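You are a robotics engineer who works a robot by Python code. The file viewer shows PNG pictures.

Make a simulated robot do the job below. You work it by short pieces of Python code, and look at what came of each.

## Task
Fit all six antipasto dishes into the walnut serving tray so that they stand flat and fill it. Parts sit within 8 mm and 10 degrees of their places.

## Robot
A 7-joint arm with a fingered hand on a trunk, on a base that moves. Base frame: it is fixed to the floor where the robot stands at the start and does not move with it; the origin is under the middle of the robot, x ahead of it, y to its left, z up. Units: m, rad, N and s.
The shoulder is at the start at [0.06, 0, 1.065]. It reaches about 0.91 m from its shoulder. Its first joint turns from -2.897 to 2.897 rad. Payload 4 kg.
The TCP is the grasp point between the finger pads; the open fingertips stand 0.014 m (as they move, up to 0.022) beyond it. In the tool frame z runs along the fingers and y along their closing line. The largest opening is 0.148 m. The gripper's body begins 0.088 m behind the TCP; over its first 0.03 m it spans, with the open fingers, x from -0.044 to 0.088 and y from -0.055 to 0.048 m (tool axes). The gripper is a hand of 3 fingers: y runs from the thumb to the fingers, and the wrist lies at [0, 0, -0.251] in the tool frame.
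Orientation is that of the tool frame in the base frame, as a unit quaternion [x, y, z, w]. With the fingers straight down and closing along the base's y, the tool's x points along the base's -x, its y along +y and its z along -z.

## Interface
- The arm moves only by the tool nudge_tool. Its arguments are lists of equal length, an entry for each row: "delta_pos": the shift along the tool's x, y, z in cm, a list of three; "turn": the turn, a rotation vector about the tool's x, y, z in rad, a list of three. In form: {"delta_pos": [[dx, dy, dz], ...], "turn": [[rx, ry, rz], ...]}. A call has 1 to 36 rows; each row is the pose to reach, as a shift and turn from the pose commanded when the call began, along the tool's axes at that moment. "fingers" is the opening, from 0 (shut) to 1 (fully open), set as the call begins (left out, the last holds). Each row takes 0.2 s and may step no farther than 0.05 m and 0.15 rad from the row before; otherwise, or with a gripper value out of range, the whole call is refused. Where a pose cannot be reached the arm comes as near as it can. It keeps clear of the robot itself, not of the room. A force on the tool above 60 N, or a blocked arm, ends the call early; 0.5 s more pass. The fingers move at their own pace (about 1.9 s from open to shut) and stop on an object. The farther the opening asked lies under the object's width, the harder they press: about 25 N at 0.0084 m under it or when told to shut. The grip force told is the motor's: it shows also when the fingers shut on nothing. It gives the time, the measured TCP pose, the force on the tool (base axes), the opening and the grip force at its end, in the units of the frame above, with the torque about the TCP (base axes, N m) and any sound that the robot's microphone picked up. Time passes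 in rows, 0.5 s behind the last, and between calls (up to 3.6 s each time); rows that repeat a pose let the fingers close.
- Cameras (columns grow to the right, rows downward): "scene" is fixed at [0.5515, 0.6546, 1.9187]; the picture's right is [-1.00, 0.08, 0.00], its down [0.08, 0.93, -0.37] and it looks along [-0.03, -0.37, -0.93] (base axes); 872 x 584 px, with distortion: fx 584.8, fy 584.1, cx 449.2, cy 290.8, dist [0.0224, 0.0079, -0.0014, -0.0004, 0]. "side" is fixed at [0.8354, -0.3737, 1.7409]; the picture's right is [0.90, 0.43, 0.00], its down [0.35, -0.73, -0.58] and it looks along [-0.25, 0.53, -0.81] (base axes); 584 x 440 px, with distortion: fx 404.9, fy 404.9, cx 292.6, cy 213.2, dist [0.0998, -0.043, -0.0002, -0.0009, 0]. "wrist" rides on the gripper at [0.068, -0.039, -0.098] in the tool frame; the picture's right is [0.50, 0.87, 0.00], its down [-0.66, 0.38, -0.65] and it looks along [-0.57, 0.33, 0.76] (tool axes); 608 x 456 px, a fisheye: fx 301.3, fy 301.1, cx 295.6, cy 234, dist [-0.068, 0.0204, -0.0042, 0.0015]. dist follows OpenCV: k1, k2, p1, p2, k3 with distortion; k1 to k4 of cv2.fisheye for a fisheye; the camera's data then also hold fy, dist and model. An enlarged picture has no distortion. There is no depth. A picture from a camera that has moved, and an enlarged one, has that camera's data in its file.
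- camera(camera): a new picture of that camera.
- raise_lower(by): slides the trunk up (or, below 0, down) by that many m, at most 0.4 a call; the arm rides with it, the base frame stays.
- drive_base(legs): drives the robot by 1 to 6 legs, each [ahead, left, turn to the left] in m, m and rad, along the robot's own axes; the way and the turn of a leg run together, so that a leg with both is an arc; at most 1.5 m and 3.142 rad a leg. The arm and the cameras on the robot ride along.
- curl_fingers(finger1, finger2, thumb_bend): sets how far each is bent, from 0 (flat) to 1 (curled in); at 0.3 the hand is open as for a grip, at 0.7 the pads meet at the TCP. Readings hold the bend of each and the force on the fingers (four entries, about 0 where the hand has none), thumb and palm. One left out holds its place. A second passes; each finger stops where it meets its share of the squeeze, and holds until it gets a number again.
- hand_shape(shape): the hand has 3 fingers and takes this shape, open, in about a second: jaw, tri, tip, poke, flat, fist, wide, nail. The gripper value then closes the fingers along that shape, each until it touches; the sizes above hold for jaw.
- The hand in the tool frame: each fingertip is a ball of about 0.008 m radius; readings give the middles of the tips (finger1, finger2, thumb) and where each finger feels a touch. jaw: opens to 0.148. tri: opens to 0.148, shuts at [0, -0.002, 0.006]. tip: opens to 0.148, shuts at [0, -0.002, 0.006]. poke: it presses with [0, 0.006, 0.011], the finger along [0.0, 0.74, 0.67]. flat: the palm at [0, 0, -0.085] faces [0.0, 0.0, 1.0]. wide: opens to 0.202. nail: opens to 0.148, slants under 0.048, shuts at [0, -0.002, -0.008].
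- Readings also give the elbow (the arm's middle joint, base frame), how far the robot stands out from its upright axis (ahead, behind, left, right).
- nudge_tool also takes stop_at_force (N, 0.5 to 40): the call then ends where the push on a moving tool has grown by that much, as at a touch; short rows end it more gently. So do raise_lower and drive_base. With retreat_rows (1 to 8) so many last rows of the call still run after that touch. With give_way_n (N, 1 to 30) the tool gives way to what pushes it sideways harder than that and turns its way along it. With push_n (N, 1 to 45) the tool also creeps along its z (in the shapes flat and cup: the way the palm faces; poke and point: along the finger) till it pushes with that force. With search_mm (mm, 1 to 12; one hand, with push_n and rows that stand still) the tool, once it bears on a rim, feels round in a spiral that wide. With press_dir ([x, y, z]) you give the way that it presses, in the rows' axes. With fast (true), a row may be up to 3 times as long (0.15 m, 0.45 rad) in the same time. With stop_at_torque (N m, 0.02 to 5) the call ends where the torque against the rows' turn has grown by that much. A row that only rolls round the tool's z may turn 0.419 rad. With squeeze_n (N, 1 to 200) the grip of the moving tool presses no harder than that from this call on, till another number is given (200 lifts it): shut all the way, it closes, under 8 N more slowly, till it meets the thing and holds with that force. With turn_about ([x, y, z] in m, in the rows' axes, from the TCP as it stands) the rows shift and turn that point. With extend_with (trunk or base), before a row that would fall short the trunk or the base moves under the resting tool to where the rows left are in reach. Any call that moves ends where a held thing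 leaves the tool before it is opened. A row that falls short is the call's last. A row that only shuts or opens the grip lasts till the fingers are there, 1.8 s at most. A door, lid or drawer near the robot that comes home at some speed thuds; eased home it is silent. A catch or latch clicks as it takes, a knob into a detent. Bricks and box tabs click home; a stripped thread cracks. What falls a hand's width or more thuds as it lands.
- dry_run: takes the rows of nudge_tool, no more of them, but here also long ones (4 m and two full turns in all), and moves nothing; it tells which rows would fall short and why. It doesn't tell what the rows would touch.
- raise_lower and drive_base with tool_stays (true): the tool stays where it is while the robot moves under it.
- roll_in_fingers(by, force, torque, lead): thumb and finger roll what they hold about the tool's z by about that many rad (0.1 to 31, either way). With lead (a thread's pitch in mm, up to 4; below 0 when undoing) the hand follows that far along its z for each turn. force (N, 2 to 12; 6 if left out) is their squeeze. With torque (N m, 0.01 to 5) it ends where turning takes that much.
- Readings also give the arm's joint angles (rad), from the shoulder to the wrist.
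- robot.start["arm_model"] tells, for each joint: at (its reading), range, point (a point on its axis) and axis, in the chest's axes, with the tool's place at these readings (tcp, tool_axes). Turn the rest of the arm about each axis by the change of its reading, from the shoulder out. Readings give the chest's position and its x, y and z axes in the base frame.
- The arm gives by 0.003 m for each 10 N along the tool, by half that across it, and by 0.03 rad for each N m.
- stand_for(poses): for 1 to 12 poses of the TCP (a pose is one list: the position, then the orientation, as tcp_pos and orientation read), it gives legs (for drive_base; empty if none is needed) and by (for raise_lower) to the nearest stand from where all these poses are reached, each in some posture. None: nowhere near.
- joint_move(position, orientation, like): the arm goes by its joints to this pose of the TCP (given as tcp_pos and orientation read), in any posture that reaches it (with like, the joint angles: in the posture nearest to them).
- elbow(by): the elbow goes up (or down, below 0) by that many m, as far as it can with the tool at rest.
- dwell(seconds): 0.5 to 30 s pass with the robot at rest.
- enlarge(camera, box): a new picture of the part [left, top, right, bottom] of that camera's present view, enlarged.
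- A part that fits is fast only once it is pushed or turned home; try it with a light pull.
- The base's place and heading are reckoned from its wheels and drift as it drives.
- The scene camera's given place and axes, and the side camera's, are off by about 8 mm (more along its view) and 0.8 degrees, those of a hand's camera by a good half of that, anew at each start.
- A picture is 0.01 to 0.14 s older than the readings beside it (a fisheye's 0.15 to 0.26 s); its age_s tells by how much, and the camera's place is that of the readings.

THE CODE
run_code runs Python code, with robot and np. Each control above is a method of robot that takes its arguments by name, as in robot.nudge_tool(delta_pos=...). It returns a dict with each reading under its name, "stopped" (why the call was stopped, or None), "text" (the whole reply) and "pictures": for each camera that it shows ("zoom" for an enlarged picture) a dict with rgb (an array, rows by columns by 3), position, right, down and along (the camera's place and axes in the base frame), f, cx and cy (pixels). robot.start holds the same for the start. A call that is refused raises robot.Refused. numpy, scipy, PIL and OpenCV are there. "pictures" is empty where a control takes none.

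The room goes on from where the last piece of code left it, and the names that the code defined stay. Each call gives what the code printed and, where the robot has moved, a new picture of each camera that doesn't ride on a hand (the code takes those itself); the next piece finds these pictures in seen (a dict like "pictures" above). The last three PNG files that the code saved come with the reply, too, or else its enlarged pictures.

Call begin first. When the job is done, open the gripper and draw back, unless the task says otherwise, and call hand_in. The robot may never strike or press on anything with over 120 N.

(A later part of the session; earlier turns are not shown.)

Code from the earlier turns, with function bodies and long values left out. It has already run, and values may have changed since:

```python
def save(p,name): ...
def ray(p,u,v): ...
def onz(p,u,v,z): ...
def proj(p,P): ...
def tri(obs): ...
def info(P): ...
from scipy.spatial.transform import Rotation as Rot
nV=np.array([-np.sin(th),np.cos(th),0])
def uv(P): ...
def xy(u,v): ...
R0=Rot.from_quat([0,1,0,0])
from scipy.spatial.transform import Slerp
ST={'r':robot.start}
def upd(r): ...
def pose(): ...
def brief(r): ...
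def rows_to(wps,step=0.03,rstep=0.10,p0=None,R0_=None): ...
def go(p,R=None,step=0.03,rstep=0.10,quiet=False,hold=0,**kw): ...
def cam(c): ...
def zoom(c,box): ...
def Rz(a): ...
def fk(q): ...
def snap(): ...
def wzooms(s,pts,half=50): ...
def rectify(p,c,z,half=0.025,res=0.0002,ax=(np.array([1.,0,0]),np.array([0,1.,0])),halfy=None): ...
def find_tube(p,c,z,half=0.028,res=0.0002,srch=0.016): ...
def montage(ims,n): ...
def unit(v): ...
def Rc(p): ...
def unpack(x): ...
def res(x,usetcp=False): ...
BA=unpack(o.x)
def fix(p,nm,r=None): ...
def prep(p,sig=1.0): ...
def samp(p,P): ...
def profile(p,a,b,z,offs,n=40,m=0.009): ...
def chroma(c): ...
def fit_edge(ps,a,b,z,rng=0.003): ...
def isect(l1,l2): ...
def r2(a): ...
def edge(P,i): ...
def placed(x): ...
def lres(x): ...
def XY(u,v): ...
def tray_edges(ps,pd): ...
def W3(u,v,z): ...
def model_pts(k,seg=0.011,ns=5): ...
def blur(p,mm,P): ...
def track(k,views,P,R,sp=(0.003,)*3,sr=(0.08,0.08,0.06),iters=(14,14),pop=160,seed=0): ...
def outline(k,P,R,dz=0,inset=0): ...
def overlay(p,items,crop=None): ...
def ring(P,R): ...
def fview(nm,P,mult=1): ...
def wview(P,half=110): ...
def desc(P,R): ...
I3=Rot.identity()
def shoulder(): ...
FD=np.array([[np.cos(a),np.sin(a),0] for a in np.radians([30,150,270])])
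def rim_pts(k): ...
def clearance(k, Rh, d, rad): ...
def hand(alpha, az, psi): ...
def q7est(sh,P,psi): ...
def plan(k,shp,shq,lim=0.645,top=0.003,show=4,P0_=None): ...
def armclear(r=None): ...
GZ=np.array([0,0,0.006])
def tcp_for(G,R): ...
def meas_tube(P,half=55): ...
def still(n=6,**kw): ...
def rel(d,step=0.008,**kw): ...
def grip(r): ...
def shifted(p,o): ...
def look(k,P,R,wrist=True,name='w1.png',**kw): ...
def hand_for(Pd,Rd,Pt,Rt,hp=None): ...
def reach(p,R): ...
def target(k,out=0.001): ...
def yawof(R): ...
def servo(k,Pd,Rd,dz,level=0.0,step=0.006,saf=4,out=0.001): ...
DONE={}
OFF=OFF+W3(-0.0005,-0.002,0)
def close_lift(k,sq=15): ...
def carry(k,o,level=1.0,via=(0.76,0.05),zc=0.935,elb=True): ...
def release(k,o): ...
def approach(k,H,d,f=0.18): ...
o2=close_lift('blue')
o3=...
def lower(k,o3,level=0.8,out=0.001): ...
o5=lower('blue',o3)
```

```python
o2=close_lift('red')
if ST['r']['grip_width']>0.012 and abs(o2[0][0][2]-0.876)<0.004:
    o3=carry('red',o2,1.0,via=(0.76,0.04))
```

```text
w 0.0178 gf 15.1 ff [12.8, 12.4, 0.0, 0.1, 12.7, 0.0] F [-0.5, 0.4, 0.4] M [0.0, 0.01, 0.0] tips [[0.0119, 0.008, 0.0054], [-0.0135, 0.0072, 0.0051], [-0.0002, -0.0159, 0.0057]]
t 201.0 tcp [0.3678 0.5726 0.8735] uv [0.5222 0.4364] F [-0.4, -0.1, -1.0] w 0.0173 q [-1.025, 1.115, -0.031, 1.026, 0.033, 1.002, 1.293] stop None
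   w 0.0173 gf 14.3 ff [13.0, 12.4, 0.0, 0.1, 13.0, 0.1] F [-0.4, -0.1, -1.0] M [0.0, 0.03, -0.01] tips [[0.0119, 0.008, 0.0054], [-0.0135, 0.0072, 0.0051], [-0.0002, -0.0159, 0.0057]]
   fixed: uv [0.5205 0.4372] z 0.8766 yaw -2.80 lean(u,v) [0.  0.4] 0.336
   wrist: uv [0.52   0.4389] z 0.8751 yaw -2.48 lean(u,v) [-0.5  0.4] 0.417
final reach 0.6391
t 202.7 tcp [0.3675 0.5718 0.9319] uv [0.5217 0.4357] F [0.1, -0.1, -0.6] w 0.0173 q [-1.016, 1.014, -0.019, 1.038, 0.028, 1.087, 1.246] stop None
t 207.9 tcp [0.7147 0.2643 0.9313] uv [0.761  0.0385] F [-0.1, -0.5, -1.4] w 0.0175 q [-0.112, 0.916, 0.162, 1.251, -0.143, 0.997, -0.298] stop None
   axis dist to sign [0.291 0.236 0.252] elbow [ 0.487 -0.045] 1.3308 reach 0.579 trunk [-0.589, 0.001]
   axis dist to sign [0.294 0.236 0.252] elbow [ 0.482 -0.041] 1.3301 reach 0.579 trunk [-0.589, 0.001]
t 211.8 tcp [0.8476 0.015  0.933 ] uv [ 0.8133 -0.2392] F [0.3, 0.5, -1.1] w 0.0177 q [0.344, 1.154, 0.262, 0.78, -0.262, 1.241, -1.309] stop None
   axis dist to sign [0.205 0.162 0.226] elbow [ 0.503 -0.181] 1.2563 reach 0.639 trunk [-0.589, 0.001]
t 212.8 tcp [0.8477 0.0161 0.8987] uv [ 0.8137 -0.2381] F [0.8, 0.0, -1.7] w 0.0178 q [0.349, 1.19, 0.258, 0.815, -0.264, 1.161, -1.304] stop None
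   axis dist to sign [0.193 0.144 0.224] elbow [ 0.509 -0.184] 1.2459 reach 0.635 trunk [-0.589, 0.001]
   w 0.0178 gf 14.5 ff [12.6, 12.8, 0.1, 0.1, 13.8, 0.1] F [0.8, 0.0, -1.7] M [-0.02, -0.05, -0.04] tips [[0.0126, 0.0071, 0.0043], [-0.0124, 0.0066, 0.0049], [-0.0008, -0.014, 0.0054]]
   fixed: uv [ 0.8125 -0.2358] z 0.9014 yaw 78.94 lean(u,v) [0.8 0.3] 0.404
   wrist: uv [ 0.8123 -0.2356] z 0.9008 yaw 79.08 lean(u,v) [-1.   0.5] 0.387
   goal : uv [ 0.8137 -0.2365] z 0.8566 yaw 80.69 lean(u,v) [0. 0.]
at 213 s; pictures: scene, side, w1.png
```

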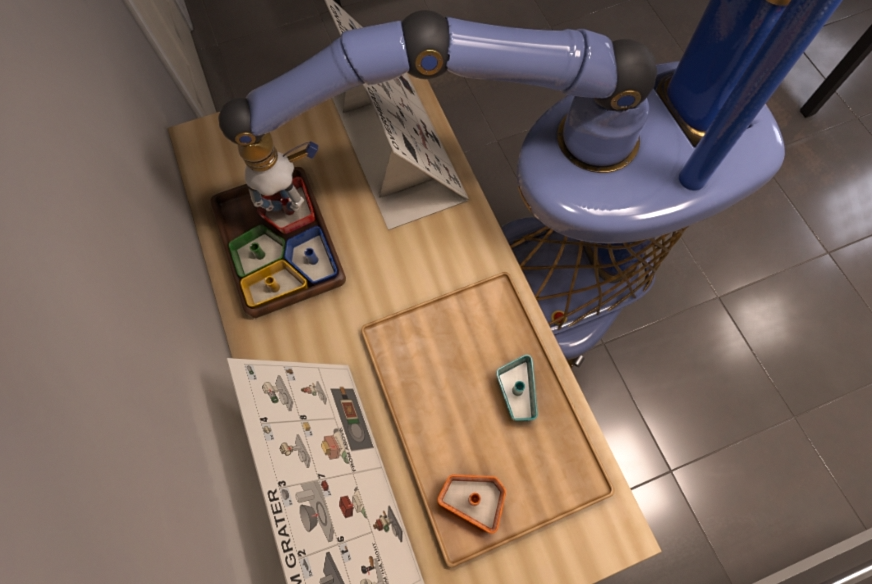

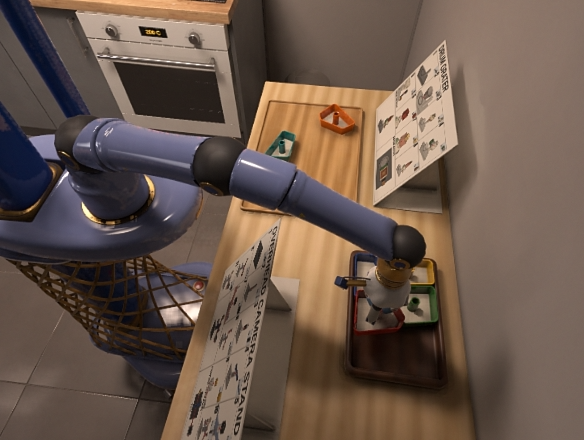

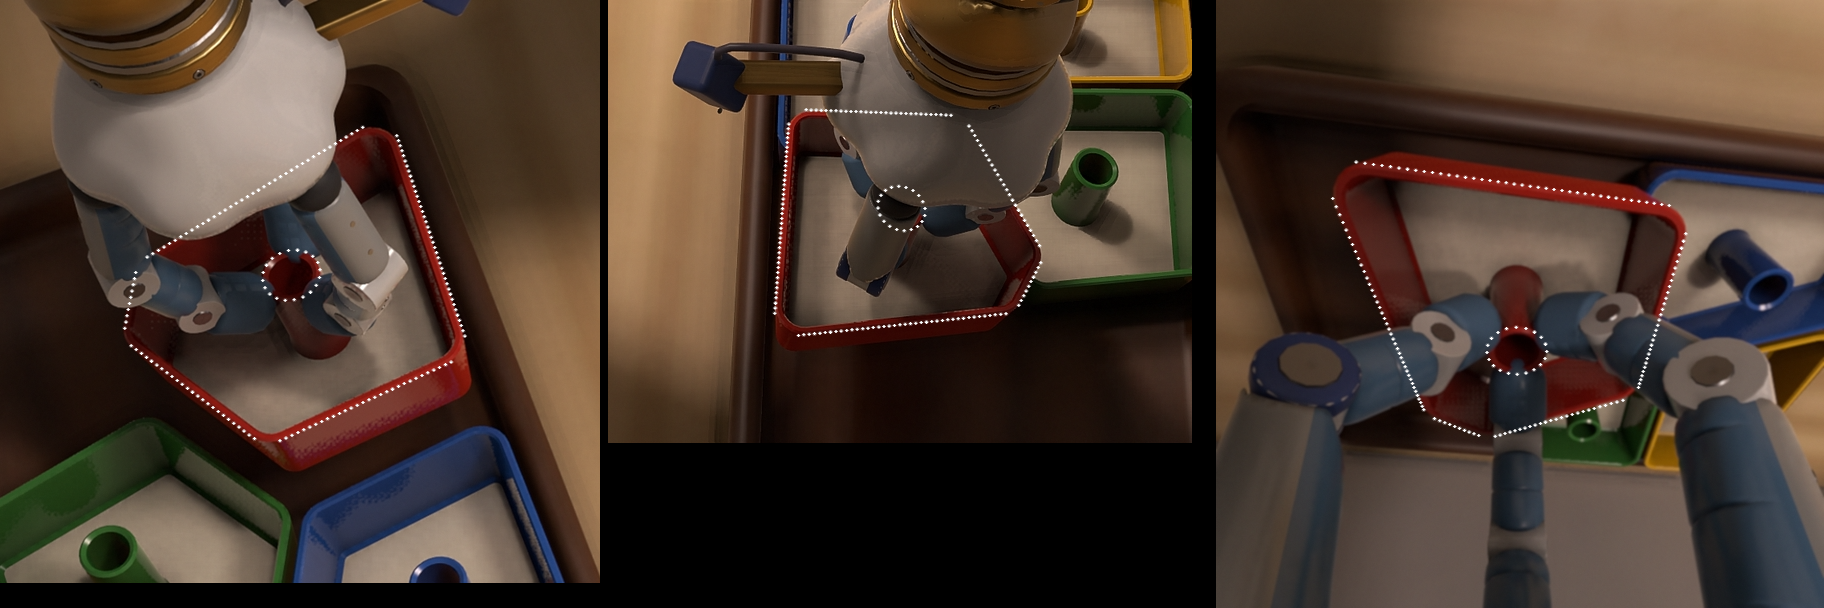

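```python
o5=lower('red',o3,level=0.3)
```

```text
reach 0.635
t 214.2 tcp [0.8498 0.0166 0.8891] uv [ 0.8159 -0.2383] F [0.2, -1.0, -1.0] w 0.0178 q [0.349, 1.215, 0.262, 0.796, -0.271, 1.157, -1.337] stop None
   axis dist to sign [0.185 0.135 0.227] elbow [ 0.509 -0.184] 1.2369 reach 0.638 trunk [-0.589, 0.001]
t 215.7 tcp [0.8497 0.0165 0.8651] uv [ 0.8158 -0.2383] F [0.8, -0.1, -0.5] w 0.0173 q [0.346, 1.257, 0.257, 0.785, -0.274, 1.126, -1.335] stop None
   w 0.0173 gf 15.0 ff [12.0, 13.1, 0.1, 0.1, 12.7, 0.1] F [0.8, -0.1, -0.5] M [-0.01, 0.02, 0.01] tips [[0.0124, 0.0072, 0.0058], [-0.0124, 0.0066, 0.0049], [-0.0008, -0.014, 0.0054]]
   axis dist to sign [0.173 0.12  0.227] elbow [ 0.512 -0.183] 1.225 reach 0.639 trunk [-0.589, 0.001]
   fixed: uv [ 0.8142 -0.2363] z 0.8684 yaw 79.93 lean(u,v) [0.5 0.8] 0.396
   wrist: uv [ 0.8147 -0.2357] z 0.8670 yaw 79.53 lean(u,v) [-0.3  2.1] 0.386
   reach 0.639
t 216.7 tcp [0.8501 0.0155 0.8628] uv [ 0.8158 -0.2394] F [-0.3, 0.1, -1.5] w 0.0174 q [0.346, 1.262, 0.257, 0.782, -0.276, 1.124, -1.344] stop None
   axis dist to sign [0.169 0.118 0.227] elbow [ 0.515 -0.183] 1.2221 reach 0.639 trunk [-0.589, 0.001]
t 218.7 tcp [0.8485 0.0143 0.854 ] uv [ 0.8139 -0.2401] F [-0.4, -0.3, 0.5] w 0.0177 q [0.347, 1.278, 0.255, 0.778, -0.276, 1.11, -1.346] stop stopped in row 7: the force on the tool changed by as much as was asked; the commanded pose now lies on the row's line, as far along as the tool got
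   w 0.0177 gf 14.8 ff [13.9, 13.9, 0.0, 0.0, 13.9, 0.1] F [-0.4, -0.3, 0.5] M [0.03, -0.01, -0.01] tips [[0.0116, 0.0072, 0.0052], [-0.0124, 0.0066, 0.0049], [-0.0008, -0.014, 0.0054]]
   axis dist to sign [0.162 0.11  0.225] elbow [ 0.516 -0.186] 1.2142 reach 0.638 trunk [-0.589, 0.001]
   fixed: uv [ 0.8137 -0.2374] z 0.8568 yaw 80.28 lean(u,v) [ 0.4 -0.6] 0.405
   wrist: uv [ 0.8116 -0.2365] z 0.8590 yaw 80.41 lean(u,v) [ 0.1 -0.9] 0.377
   goal : uv [ 0.8137 -0.2365] z 0.8566 yaw 80.69 lean(u,v) [0. 0.]
at 219 s; pictures: scene, side, w2.png, w1.png
```

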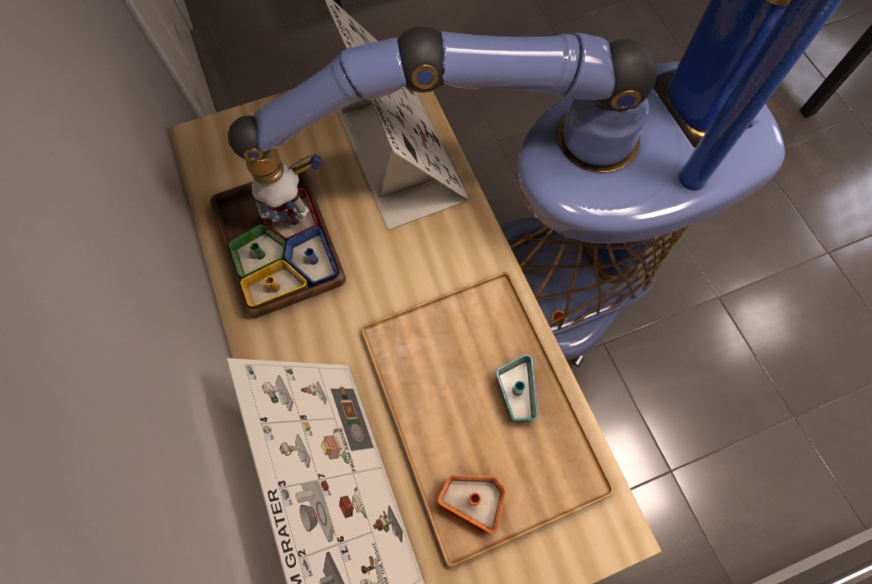

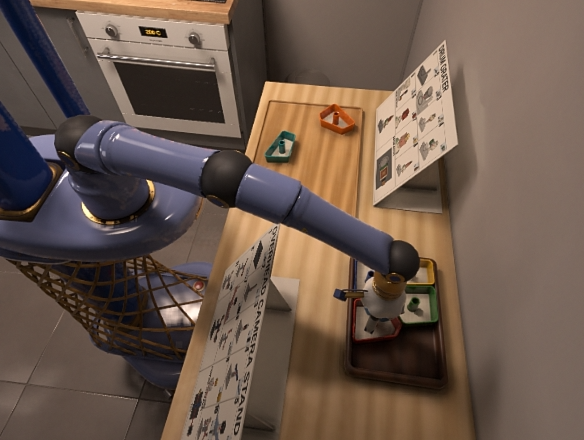

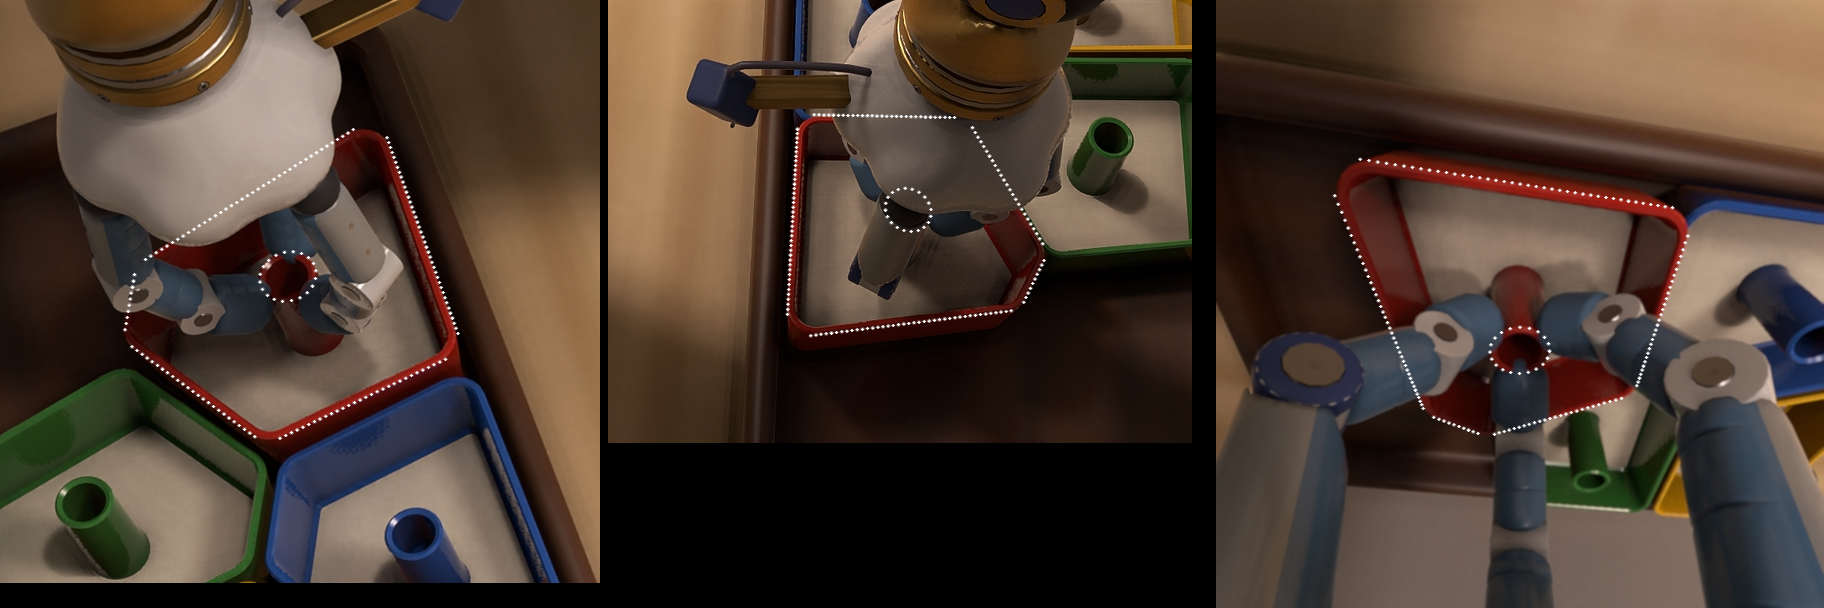

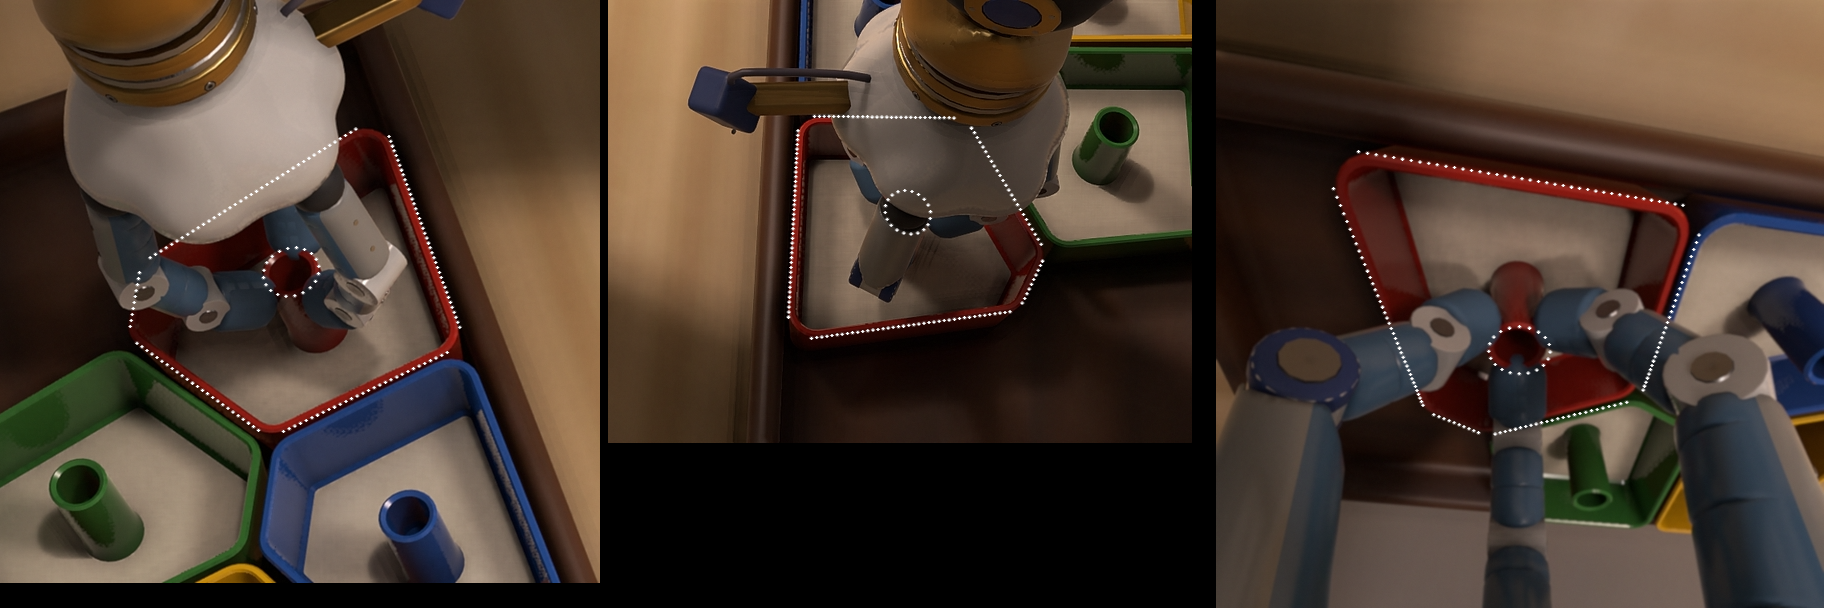

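```python
rel(W3(0,0.001,0.0003),stop_at_force=4)
if release('red',o5):
    go(W3(0.62,0.28,0.96),Rz(-50)*R0)
    DONE['red']=look('red',*o5[0],wrist=False,sr=(0.03,)*3)[0]
sh1=shoulder()
for dv in (0.17,0.2):
    print(dv);o=plan('orange',sh1,sh1-dv*nV,lim=0.637,top=0.004,show=8)
for a,az,psi in ((20,240,-20),(20,240,-25),(20,235,-25),(20,235,-30),(20,240,100),(20,240,-140),(20,240,-80),(20,240,-75)):
    H=hand(a,az,psi);hs=H.apply(FD)[:,2]*18.2;d=max(hs.max()*0.001+0.004,0.006);print(a,az,psi,hs.round(1),round(d,4),round(clearance('orange',H,d,0.0215)*1000,1))
```

```text
t 219.7 tcp [0.8491 0.015  0.8546] uv [ 0.8147 -0.2396] F [-0.2, 0.8, -1.4] w 0.0177 q [0.344, 1.278, 0.257, 0.777, -0.276, 1.112, -1.344] stop None
   w 0.025 gf 0.0 ff [0.0, 0.0, 0.1, 0.0, 0.1, 0.1] F [-0.9, -0.6, 0.5] M [0.01, -0.05, 0.02] tips [[0.018, 0.0105, 0.0059], [-0.0184, 0.0096, 0.0059], [0.0001, -0.0209, 0.0054]]
t 223.7 tcp [0.8489 0.0167 0.8852] uv [ 0.815  -0.2379] F [0.8, -0.3, 0.4] w 0.025 q [0.347, 1.216, 0.26, 0.803, -0.271, 1.145, -1.342] stop None
t 224.7 tcp [0.8502 0.017  0.9247] uv [ 0.8164 -0.238 ] F [-0.5, 0.0, 0.4] w 0.025 q [0.349, 1.159, 0.265, 0.796, -0.262, 1.211, -1.346] stop None
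t 227.5 tcp [0.7083 0.2716 0.9601] uv [0.7571 0.0474] F [-0.6, 0.5, 0.3] w 0.0254 q [-0.07, 0.873, 0.274, 1.257, -0.248, 1.045, -0.824] stop None
   axis dist to sign [0.302 0.253 0.256] elbow [ 0.478 -0.051] 1.3435 reach 0.576 trunk [-0.589, 0.001]
t 229.8 tcp [0.5055 0.4512 0.9608] uv [0.6173 0.2794] F [0.0, 1.0, 0.0] w 0.0258 q [-0.644, 0.794, 0.108, 1.379, -0.096, 0.974, 0.372] stop None
   fixed: uv [ 0.8137 -0.236 ] z 0.8569 yaw 79.94 lean(u,v) [ 0.1 -0.4] 0.552
0.17
orange dyaw -39.3
   clr,alpha,az,psi,d,reach1,reach2,q7a,q7b [3.8, 20.0, 240.0, -80.0, 0.0101, 0.62, 0.636, 55.0, 44.0]
   clr,alpha,az,psi,d,reach1,reach2,q7a,q7b [3.8, 20.0, 240.0, 40.0, 0.0101, 0.62, 0.636, -65.0, -76.0]
   clr,alpha,az,psi,d,reach1,reach2,q7a,q7b [3.4, 20.0, 230.0, -85.0, 0.01, 0.623, 0.636, 60.0, 49.0]
   clr,alpha,az,psi,d,reach1,reach2,q7a,q7b [3.4, 20.0, 230.0, 35.0, 0.01, 0.623, 0.636, -60.0, -71.0]
   clr,alpha,az,psi,d,reach1,reach2,q7a,q7b [3.3, 21.0, 250.0, -75.0, 0.0105, 0.616, 0.636, 50.0, 39.0]
   clr,alpha,az,psi,d,reach1,reach2,q7a,q7b [3.3, 21.0, 250.0, 45.0, 0.0105, 0.616, 0.636, -70.0, -81.0]
   clr,alpha,az,psi,d,reach1,reach2,q7a,q7b [3.1, 20.0, 235.0, -85.0, 0.0101, 0.621, 0.636, 60.0, 49.0]
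   clr,alpha,az,psi,d,reach1,reach2,q7a,q7b [3.1, 20.0, 235.0, 35.0, 0.0101, 0.621, 0.636, -60.0, -71.0]
0.2
orange dyaw -39.3
   clr,alpha,az,psi,d,reach1,reach2,q7a,q7b [3.8, 20.0, 240.0, -80.0, 0.0101, 0.62, 0.635, 55.0, 46.0]
   clr,alpha,az,psi,d,reach1,reach2,q7a,q7b [3.8, 20.0, 240.0, 40.0, 0.0101, 0.62, 0.635, -65.0, -74.0]
   clr,alpha,az,psi,d,reach1,reach2,q7a,q7b [3.6, 21.0, 255.0, -75.0, 0.0105, 0.617, 0.636, 50.0, 41.0]
   clr,alpha,az,psi,d,reach1,reach2,q7a,q7b [3.6, 21.0, 255.0, 45.0, 0.0105, 0.617, 0.636, -70.0, -79.0]
   clr,alpha,az,psi,d,reach1,reach2,q7a,q7b [3.5, 20.0, 245.0, -80.0, 0.0102, 0.62, 0.636, 55.0, 46.0]
   clr,alpha,az,psi,d,reach1,reach2,q7a,q7b [3.5, 20.0, 245.0, 40.0, 0.0102, 0.62, 0.636, -65.0, -74.0]
   clr,alpha,az,psi,d,reach1,reach2,q7a,q7b [3.4, 20.0, 230.0, -85.0, 0.01, 0.623, 0.635, 60.0, 51.0]
   clr,alpha,az,psi,d,reach1,reach2,q7a,q7b [3.4, 20.0, 230.0, 35.0, 0.01, 0.623, 0.635, -60.0, -69.0]
20 240 -20 [ 2.1  4.  -6.1] 0.008 -5.2
20 240 -25 [ 2.6  3.6 -6.2] 0.0076 -4.6
20 235 -25 [ 2.1  4.  -6.1] 0.008 -4.8
20 235 -30 [ 2.6  3.6 -6.2] 0.0076 -4.1
20 240 100 [-6.1  2.1  4. ] 0.008 -5.2
20 240 -140 [ 4.  -6.1  2.1] 0.008 -5.2
20 240 -80 [ 6.1 -2.1 -4. ] 0.0101 3.8
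20 240 -75 [ 6.  -1.6 -4.4] 0.01 2.5
at 230 s; pictures: scene, side, w1.png
```

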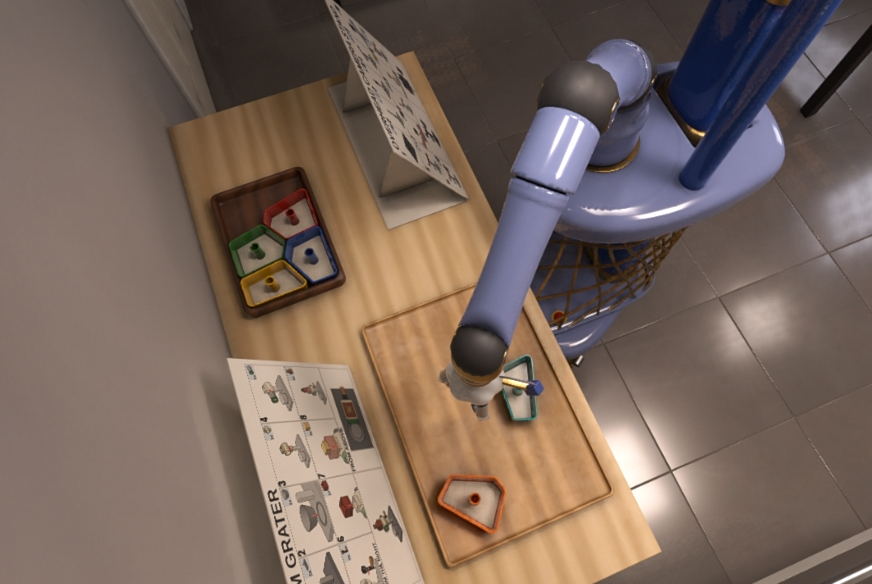

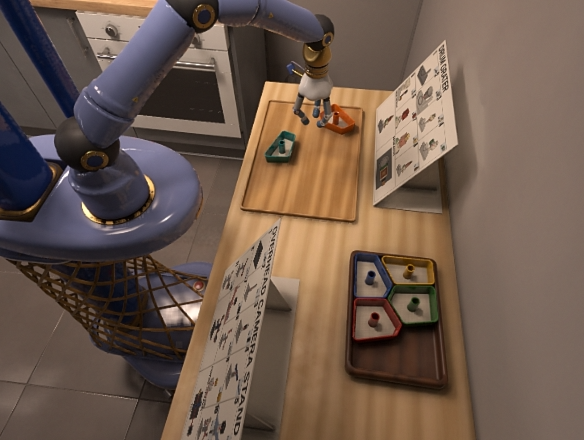

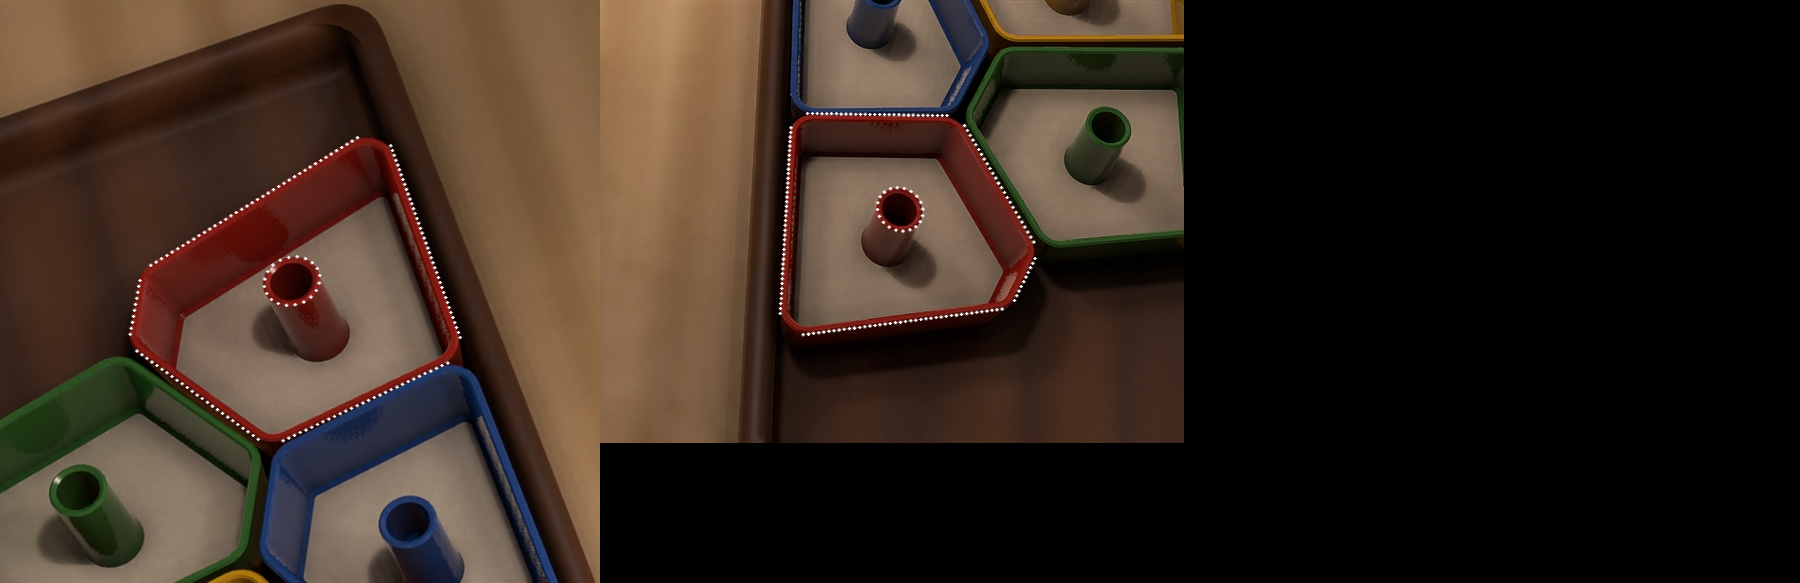

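```python
Ho=hand(20,238,-81)
print(clearance('orange',Ho,0.010,0.0215),Ho.apply(FD)[:,2]*18.2)
Q=approach('orange',Ho,0.010)
save(fview('side',BA['pts']['orange']),'w1.png')
```

```text
0.003846843556960614 [ 6.11040011 -2.02658578 -4.08381434]
t 232.2 tcp [0.5177 0.6158 0.9505] uv [0.6782 0.4328] F [0.5, -0.2, -0.6] w 0.0258 q [-0.86, 1.051, -0.052, 0.956, -0.002, 0.789, 0.993] stop None
   axis dist to sign [0.371 0.412 0.535] elbow [0.405 0.151] 1.2882 reach 0.618 trunk [-0.589, 0.001]
t 233.4 tcp [0.5151 0.6175 0.893 ] uv [0.6762 0.4352] F [0.1, -0.8, -0.3] w 0.0258 q [-0.862, 1.14, -0.051, 0.969, -0.002, 0.688, 0.991] stop None
   tube by wrist - guess mm [0.1 3.  0. ] r 0.0073 score 0.27
poor detection
at 234 s; pictures: scene, side, w2.png, w1.png
```

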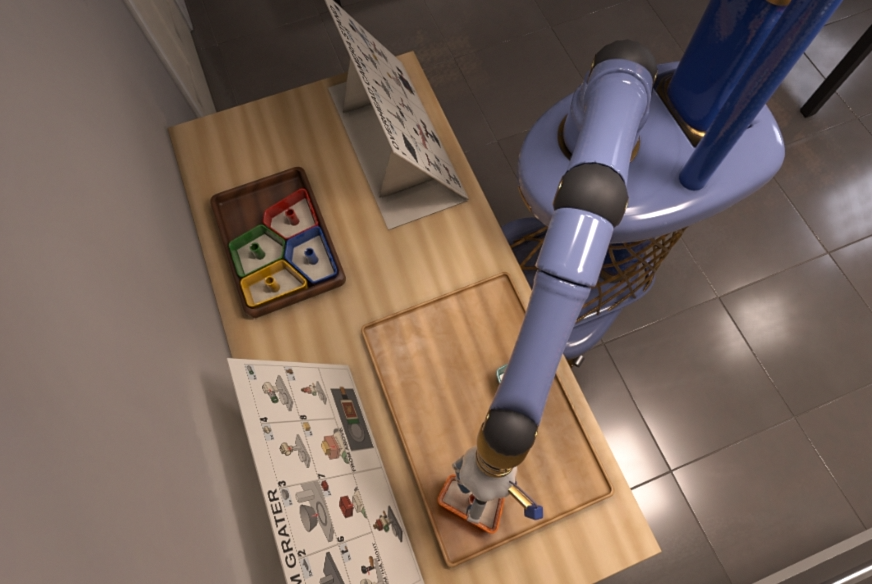

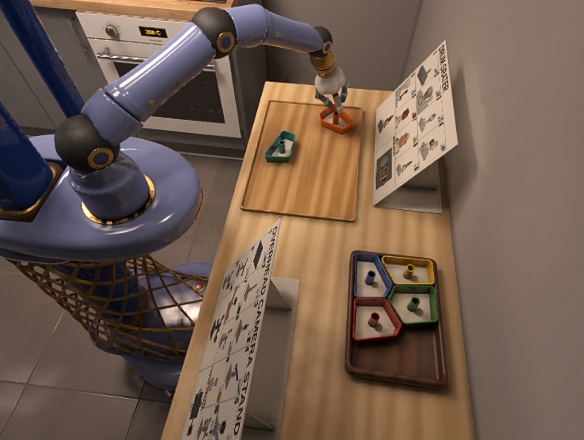

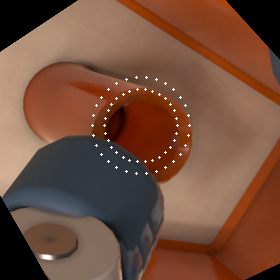

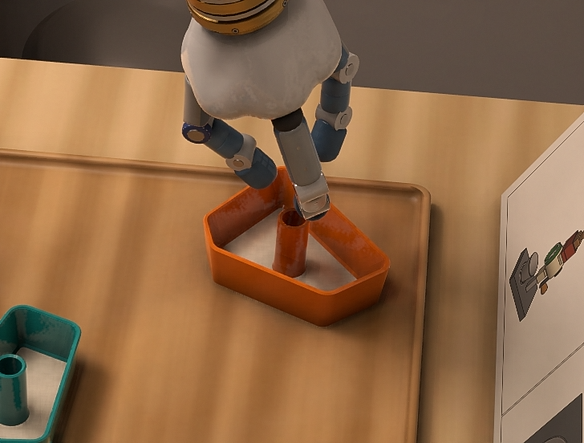

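```python
def meas_dish(k,Pg):
    upd(robot.dwell(seconds=0.5));w=wview(Pg-[0,0,0.012],150)
    P,R,s_=track(k,[w],Pg,I3,sp=(0.002,0.002,0.001),sr=(0.002,0.002,0.004));p,Rh=pose()
    e=p+Rh.apply(GZ)-P;print('   dish-guess',((P-Pg)*1000).round(1),round(s_,2),'grasp centre - tube',(e*1000).round(1))
    save(overlay(w,[(outline(k,P,R),(255,255,255)),(ring(P,R),(255,255,255))]),'w2.png');return P,e
Pg=BA['pts']['orange']+OFF
Q,e=meas_dish('orange',Pg)
go(tcp_for(Q+[0,0,0.014],Ho),Ho,step=0.008)
Q,e=meas_dish('orange',Pg)
if np.linalg.norm(e[:2])<0.003:
    r=go(tcp_for(Q-[0,0,0.0095],Ho),Ho,step=0.005,stop_at_force=3);print(r['finger forces'])
    Q,e=meas_dish('orange',Pg)
save(fview('side',BA['pts']['orange']),'w1.png')
```

```text
dish-guess [-0.3  0.8  1. ] 0.39 grasp centre - tube [ 0.3  1.2 31.2]
t 235.3 tcp [0.5124 0.6163 0.8749] uv [0.6733 0.4349] F [-0.1, -0.6, -0.2] w 0.0258 q [-0.866, 1.166, -0.056, 0.97, 0.0, 0.66, 1.004] stop None
   dish-guess [-2.3  1.1 -0.2] 0.41 grasp centre - tube [-0.1 -0.2 14. ]
t 237.2 tcp [0.5142 0.616  0.8517] uv [0.6749 0.434 ] F [0.3, 0.3, -0.4] w 0.0258 q [-0.866, 1.211, -0.056, 0.953, 0.002, 0.632, 1.004] stop None
[0.0, 0.0, 0.1, 0.1, 0.0, 0.0]
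   dish-guess [-1.1  0.3 -0.1] 0.44 grasp centre - tube [ 0.1  0.  -9.1]
at 238 s; pictures: scene, side, w2.png, w1.png
```

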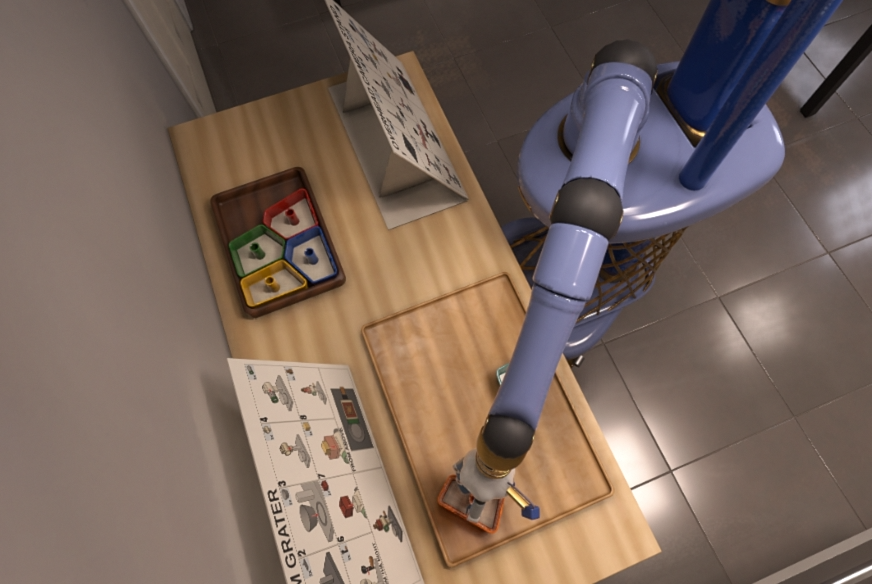

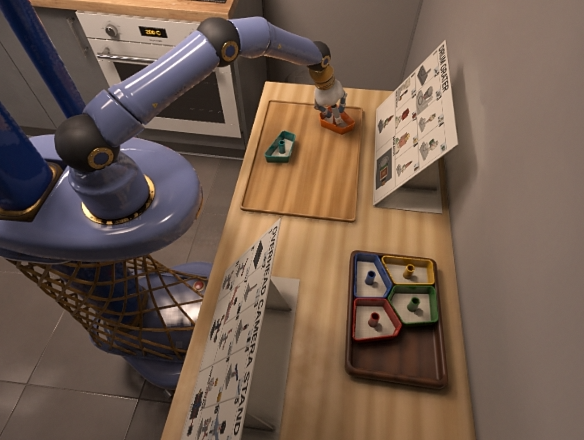

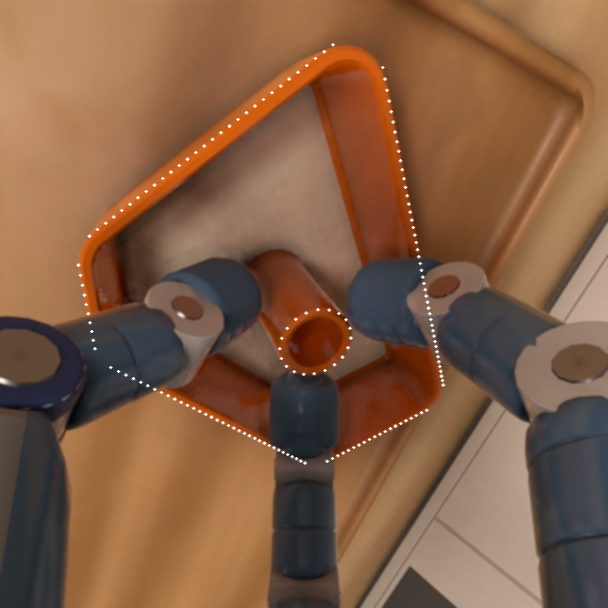

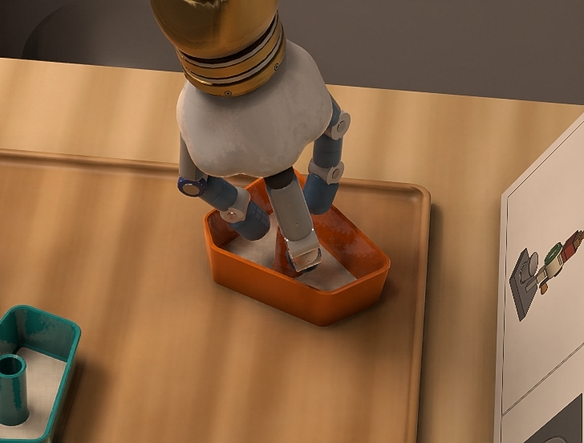

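```python
r=rel([0,0,-0.0015],stop_at_force=3);print(r['finger forces'])
o2=close_lift('orange')
r=upd(robot.dwell(seconds=4));grip(r)
o2=look('orange',*o2[1])
```

```text
t 238.2 tcp [0.5137 0.6156 0.8496] uv [0.6743 0.4338] F [-0.7, 0.6, 0.3] w 0.0258 q [-0.866, 1.215, -0.056, 0.951, 0.002, 0.632, 1.004] stop None
[0.0, 0.0, 0.1, 0.0, 0.0, 0.0]
   w 0.0168 gf 11.0 ff [9.0, 9.4, 0.0, 0.1, 9.6, 0.0] F [0.1, 0.0, 0.2] M [-0.03, -0.01, 0.04] tips [[0.0145, 0.0079, 0.0052], [-0.0141, 0.0074, 0.0057], [-0.0003, -0.0147, 0.0046]]
t 241.8 tcp [0.5133 0.6161 0.869 ] uv [0.6741 0.4344] F [-0.8, 0.2, -1.7] w 0.0169 q [-0.867, 1.175, -0.056, 0.97, 0.002, 0.651, 1.004] stop None
   w 0.0169 gf 15.1 ff [13.0, 13.2, 0.0, 0.0, 12.9, 0.1] F [-0.8, 0.2, -1.7] M [0.03, -0.01, -0.03] tips [[0.0119, 0.008, 0.0054], [-0.0136, 0.0067, 0.0055], [-0.0003, -0.0147, 0.0046]]
   fixed: uv [0.6735 0.4349] z 0.8759 yaw -2.09 lean(u,v) [-3.8 -3.8] 0.342
   wrist: uv [0.6724 0.4355] z 0.8740 yaw -2.47 lean(u,v) [-3.9 -3.8] 0.436
   w 0.0169 gf 15.2 ff [13.1, 13.3, 0.0, 0.0, 13.3, 0.0] F [0.2, -0.2, -1.2] M [-0.04, 0.01, 0.01] tips [[0.0119, 0.008, 0.0054], [-0.0136, 0.0067, 0.0055], [-0.0003, -0.0147, 0.0046]]
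   fixed: uv [0.6734 0.435 ] z 0.8758 yaw -1.76 lean(u,v) [-4.  -3.7] 0.344
   wrist: uv [0.6724 0.4357] z 0.8739 yaw -2.07 lean(u,v) [-4.  -3.6] 0.437
at 247 s; pictures: scene, side, w1.png
```

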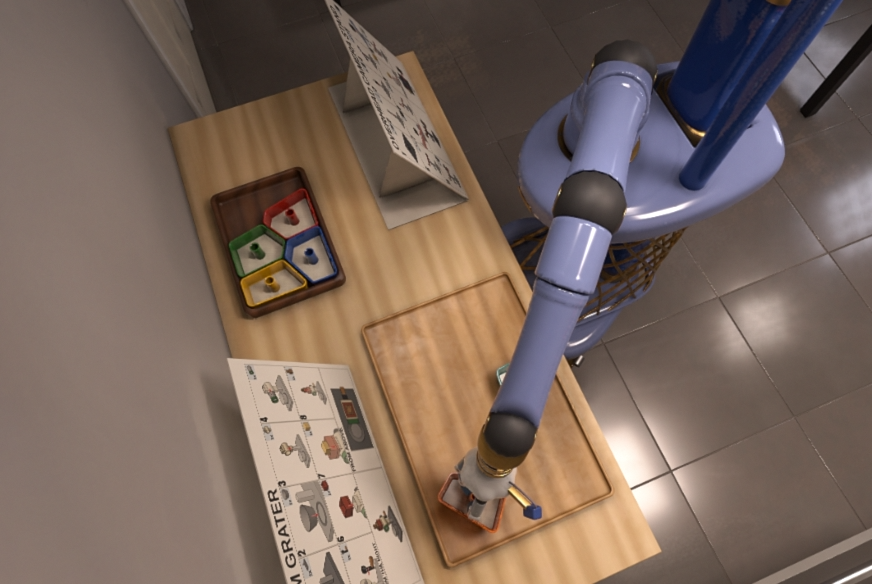

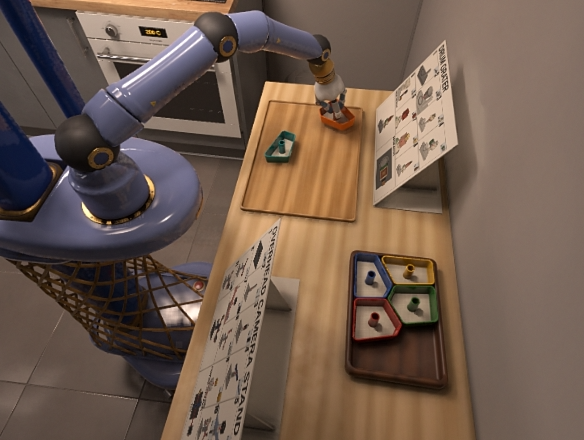

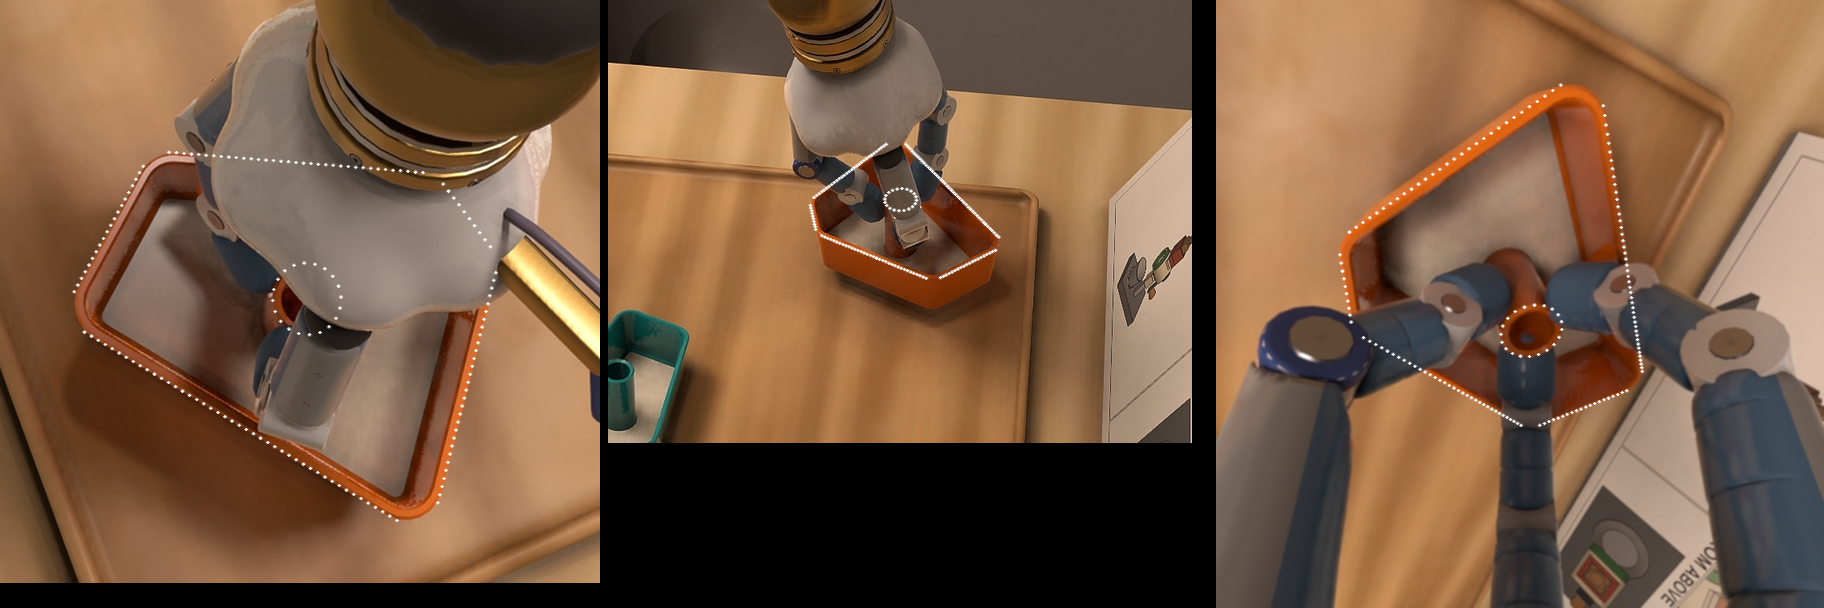

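```python
Pd=o2[0][0];Rd=Slerp([0,1],Rot.concatenate([o2[0][1],o2[1][1]]))(0.5);hp=pose()
tl=Slerp([0,1],Rot.concatenate([Rz(-yawof(Rd))*Rd,I3]))(0.5)
go(*hand_for(Pd,Rd,np.r_[Pd[:2],0.935],tl,hp),step=0.015)
go(*hand_for(Pd,Rd,W3(0.675,0.32,0.935),tl,hp),step=0.02);armclear()
r=upd(robot.drive_base(legs=[[0.005,-0.18,0.0]]));brief(r);grip(r);armclear();print(r['robot x, y, heading'],uv(shoulder()))
p,R=pose();Pe=p+(R*hp[1].inv()).apply(Pd+OFF-hp[0])-OFF;Re=R*hp[1].inv()*Rd;print('expect',desc(Pe,Re))
o2=look('orange',Pe,Re,sp=(0.005,0.005,0.002),sr=(0.04,0.04,0.04))
```

```text
t 248.0 tcp [0.5145 0.6151 0.9292] uv [0.6749 0.4331] F [-0.9, 0.6, -1.1] w 0.0164 q [-0.848, 1.11, -0.035, 0.894, 0.002, 0.836, 0.951] stop None
t 249.7 tcp [0.55   0.5074 0.9276] uv [0.6766 0.3197] F [-0.4, 0.9, -1.4] w 0.0163 q [-0.688, 0.85, 0.005, 1.426, 0.019, 0.564, 0.792] stop None
   axis dist to sign [0.37  0.385 0.427] elbow [0.412 0.097] 1.3497 reach 0.548 trunk [-0.589, 0.001]
t 251.8 tcp [0.6054 0.3404 0.9267] uv [0.6795 0.1438] F [0.2, 0.9, -0.9] w 0.0164 q [-0.689, 0.85, 0.005, 1.424, 0.017, 0.564, 0.794] stop None
   w 0.0164 gf 15.0 ff [12.2, 13.9, 0.0, 0.1, 12.6, 0.1] F [0.2, 0.9, -0.9] M [-0.01, 0.02, -0.01] tips [[0.0127, 0.0085, 0.0048], [-0.0131, 0.0079, 0.0048], [-0.0003, -0.0147, 0.0046]]
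   axis dist to sign [0.322 0.241 0.257] elbow [ 0.417 -0.08 ] 1.3476 reach 0.548 trunk [-0.589, 0.001]
[0.2151, -0.2011, 0.302] [ 0.2040116  -0.25764347]
expect uv [0.6791 0.1447] z 0.9341 yaw 0.26 lean(u,v) [-2.  -1.9]
   fixed: uv [0.6798 0.1429] z 0.9335 yaw 0.22 lean(u,v) [-3.1 -2.9] 0.357
   wrist: uv [0.6783 0.1458] z 0.9324 yaw 0.17 lean(u,v) [-3.1 -2.6] 0.448
at 252 s; pictures: scene, side, w1.png
```

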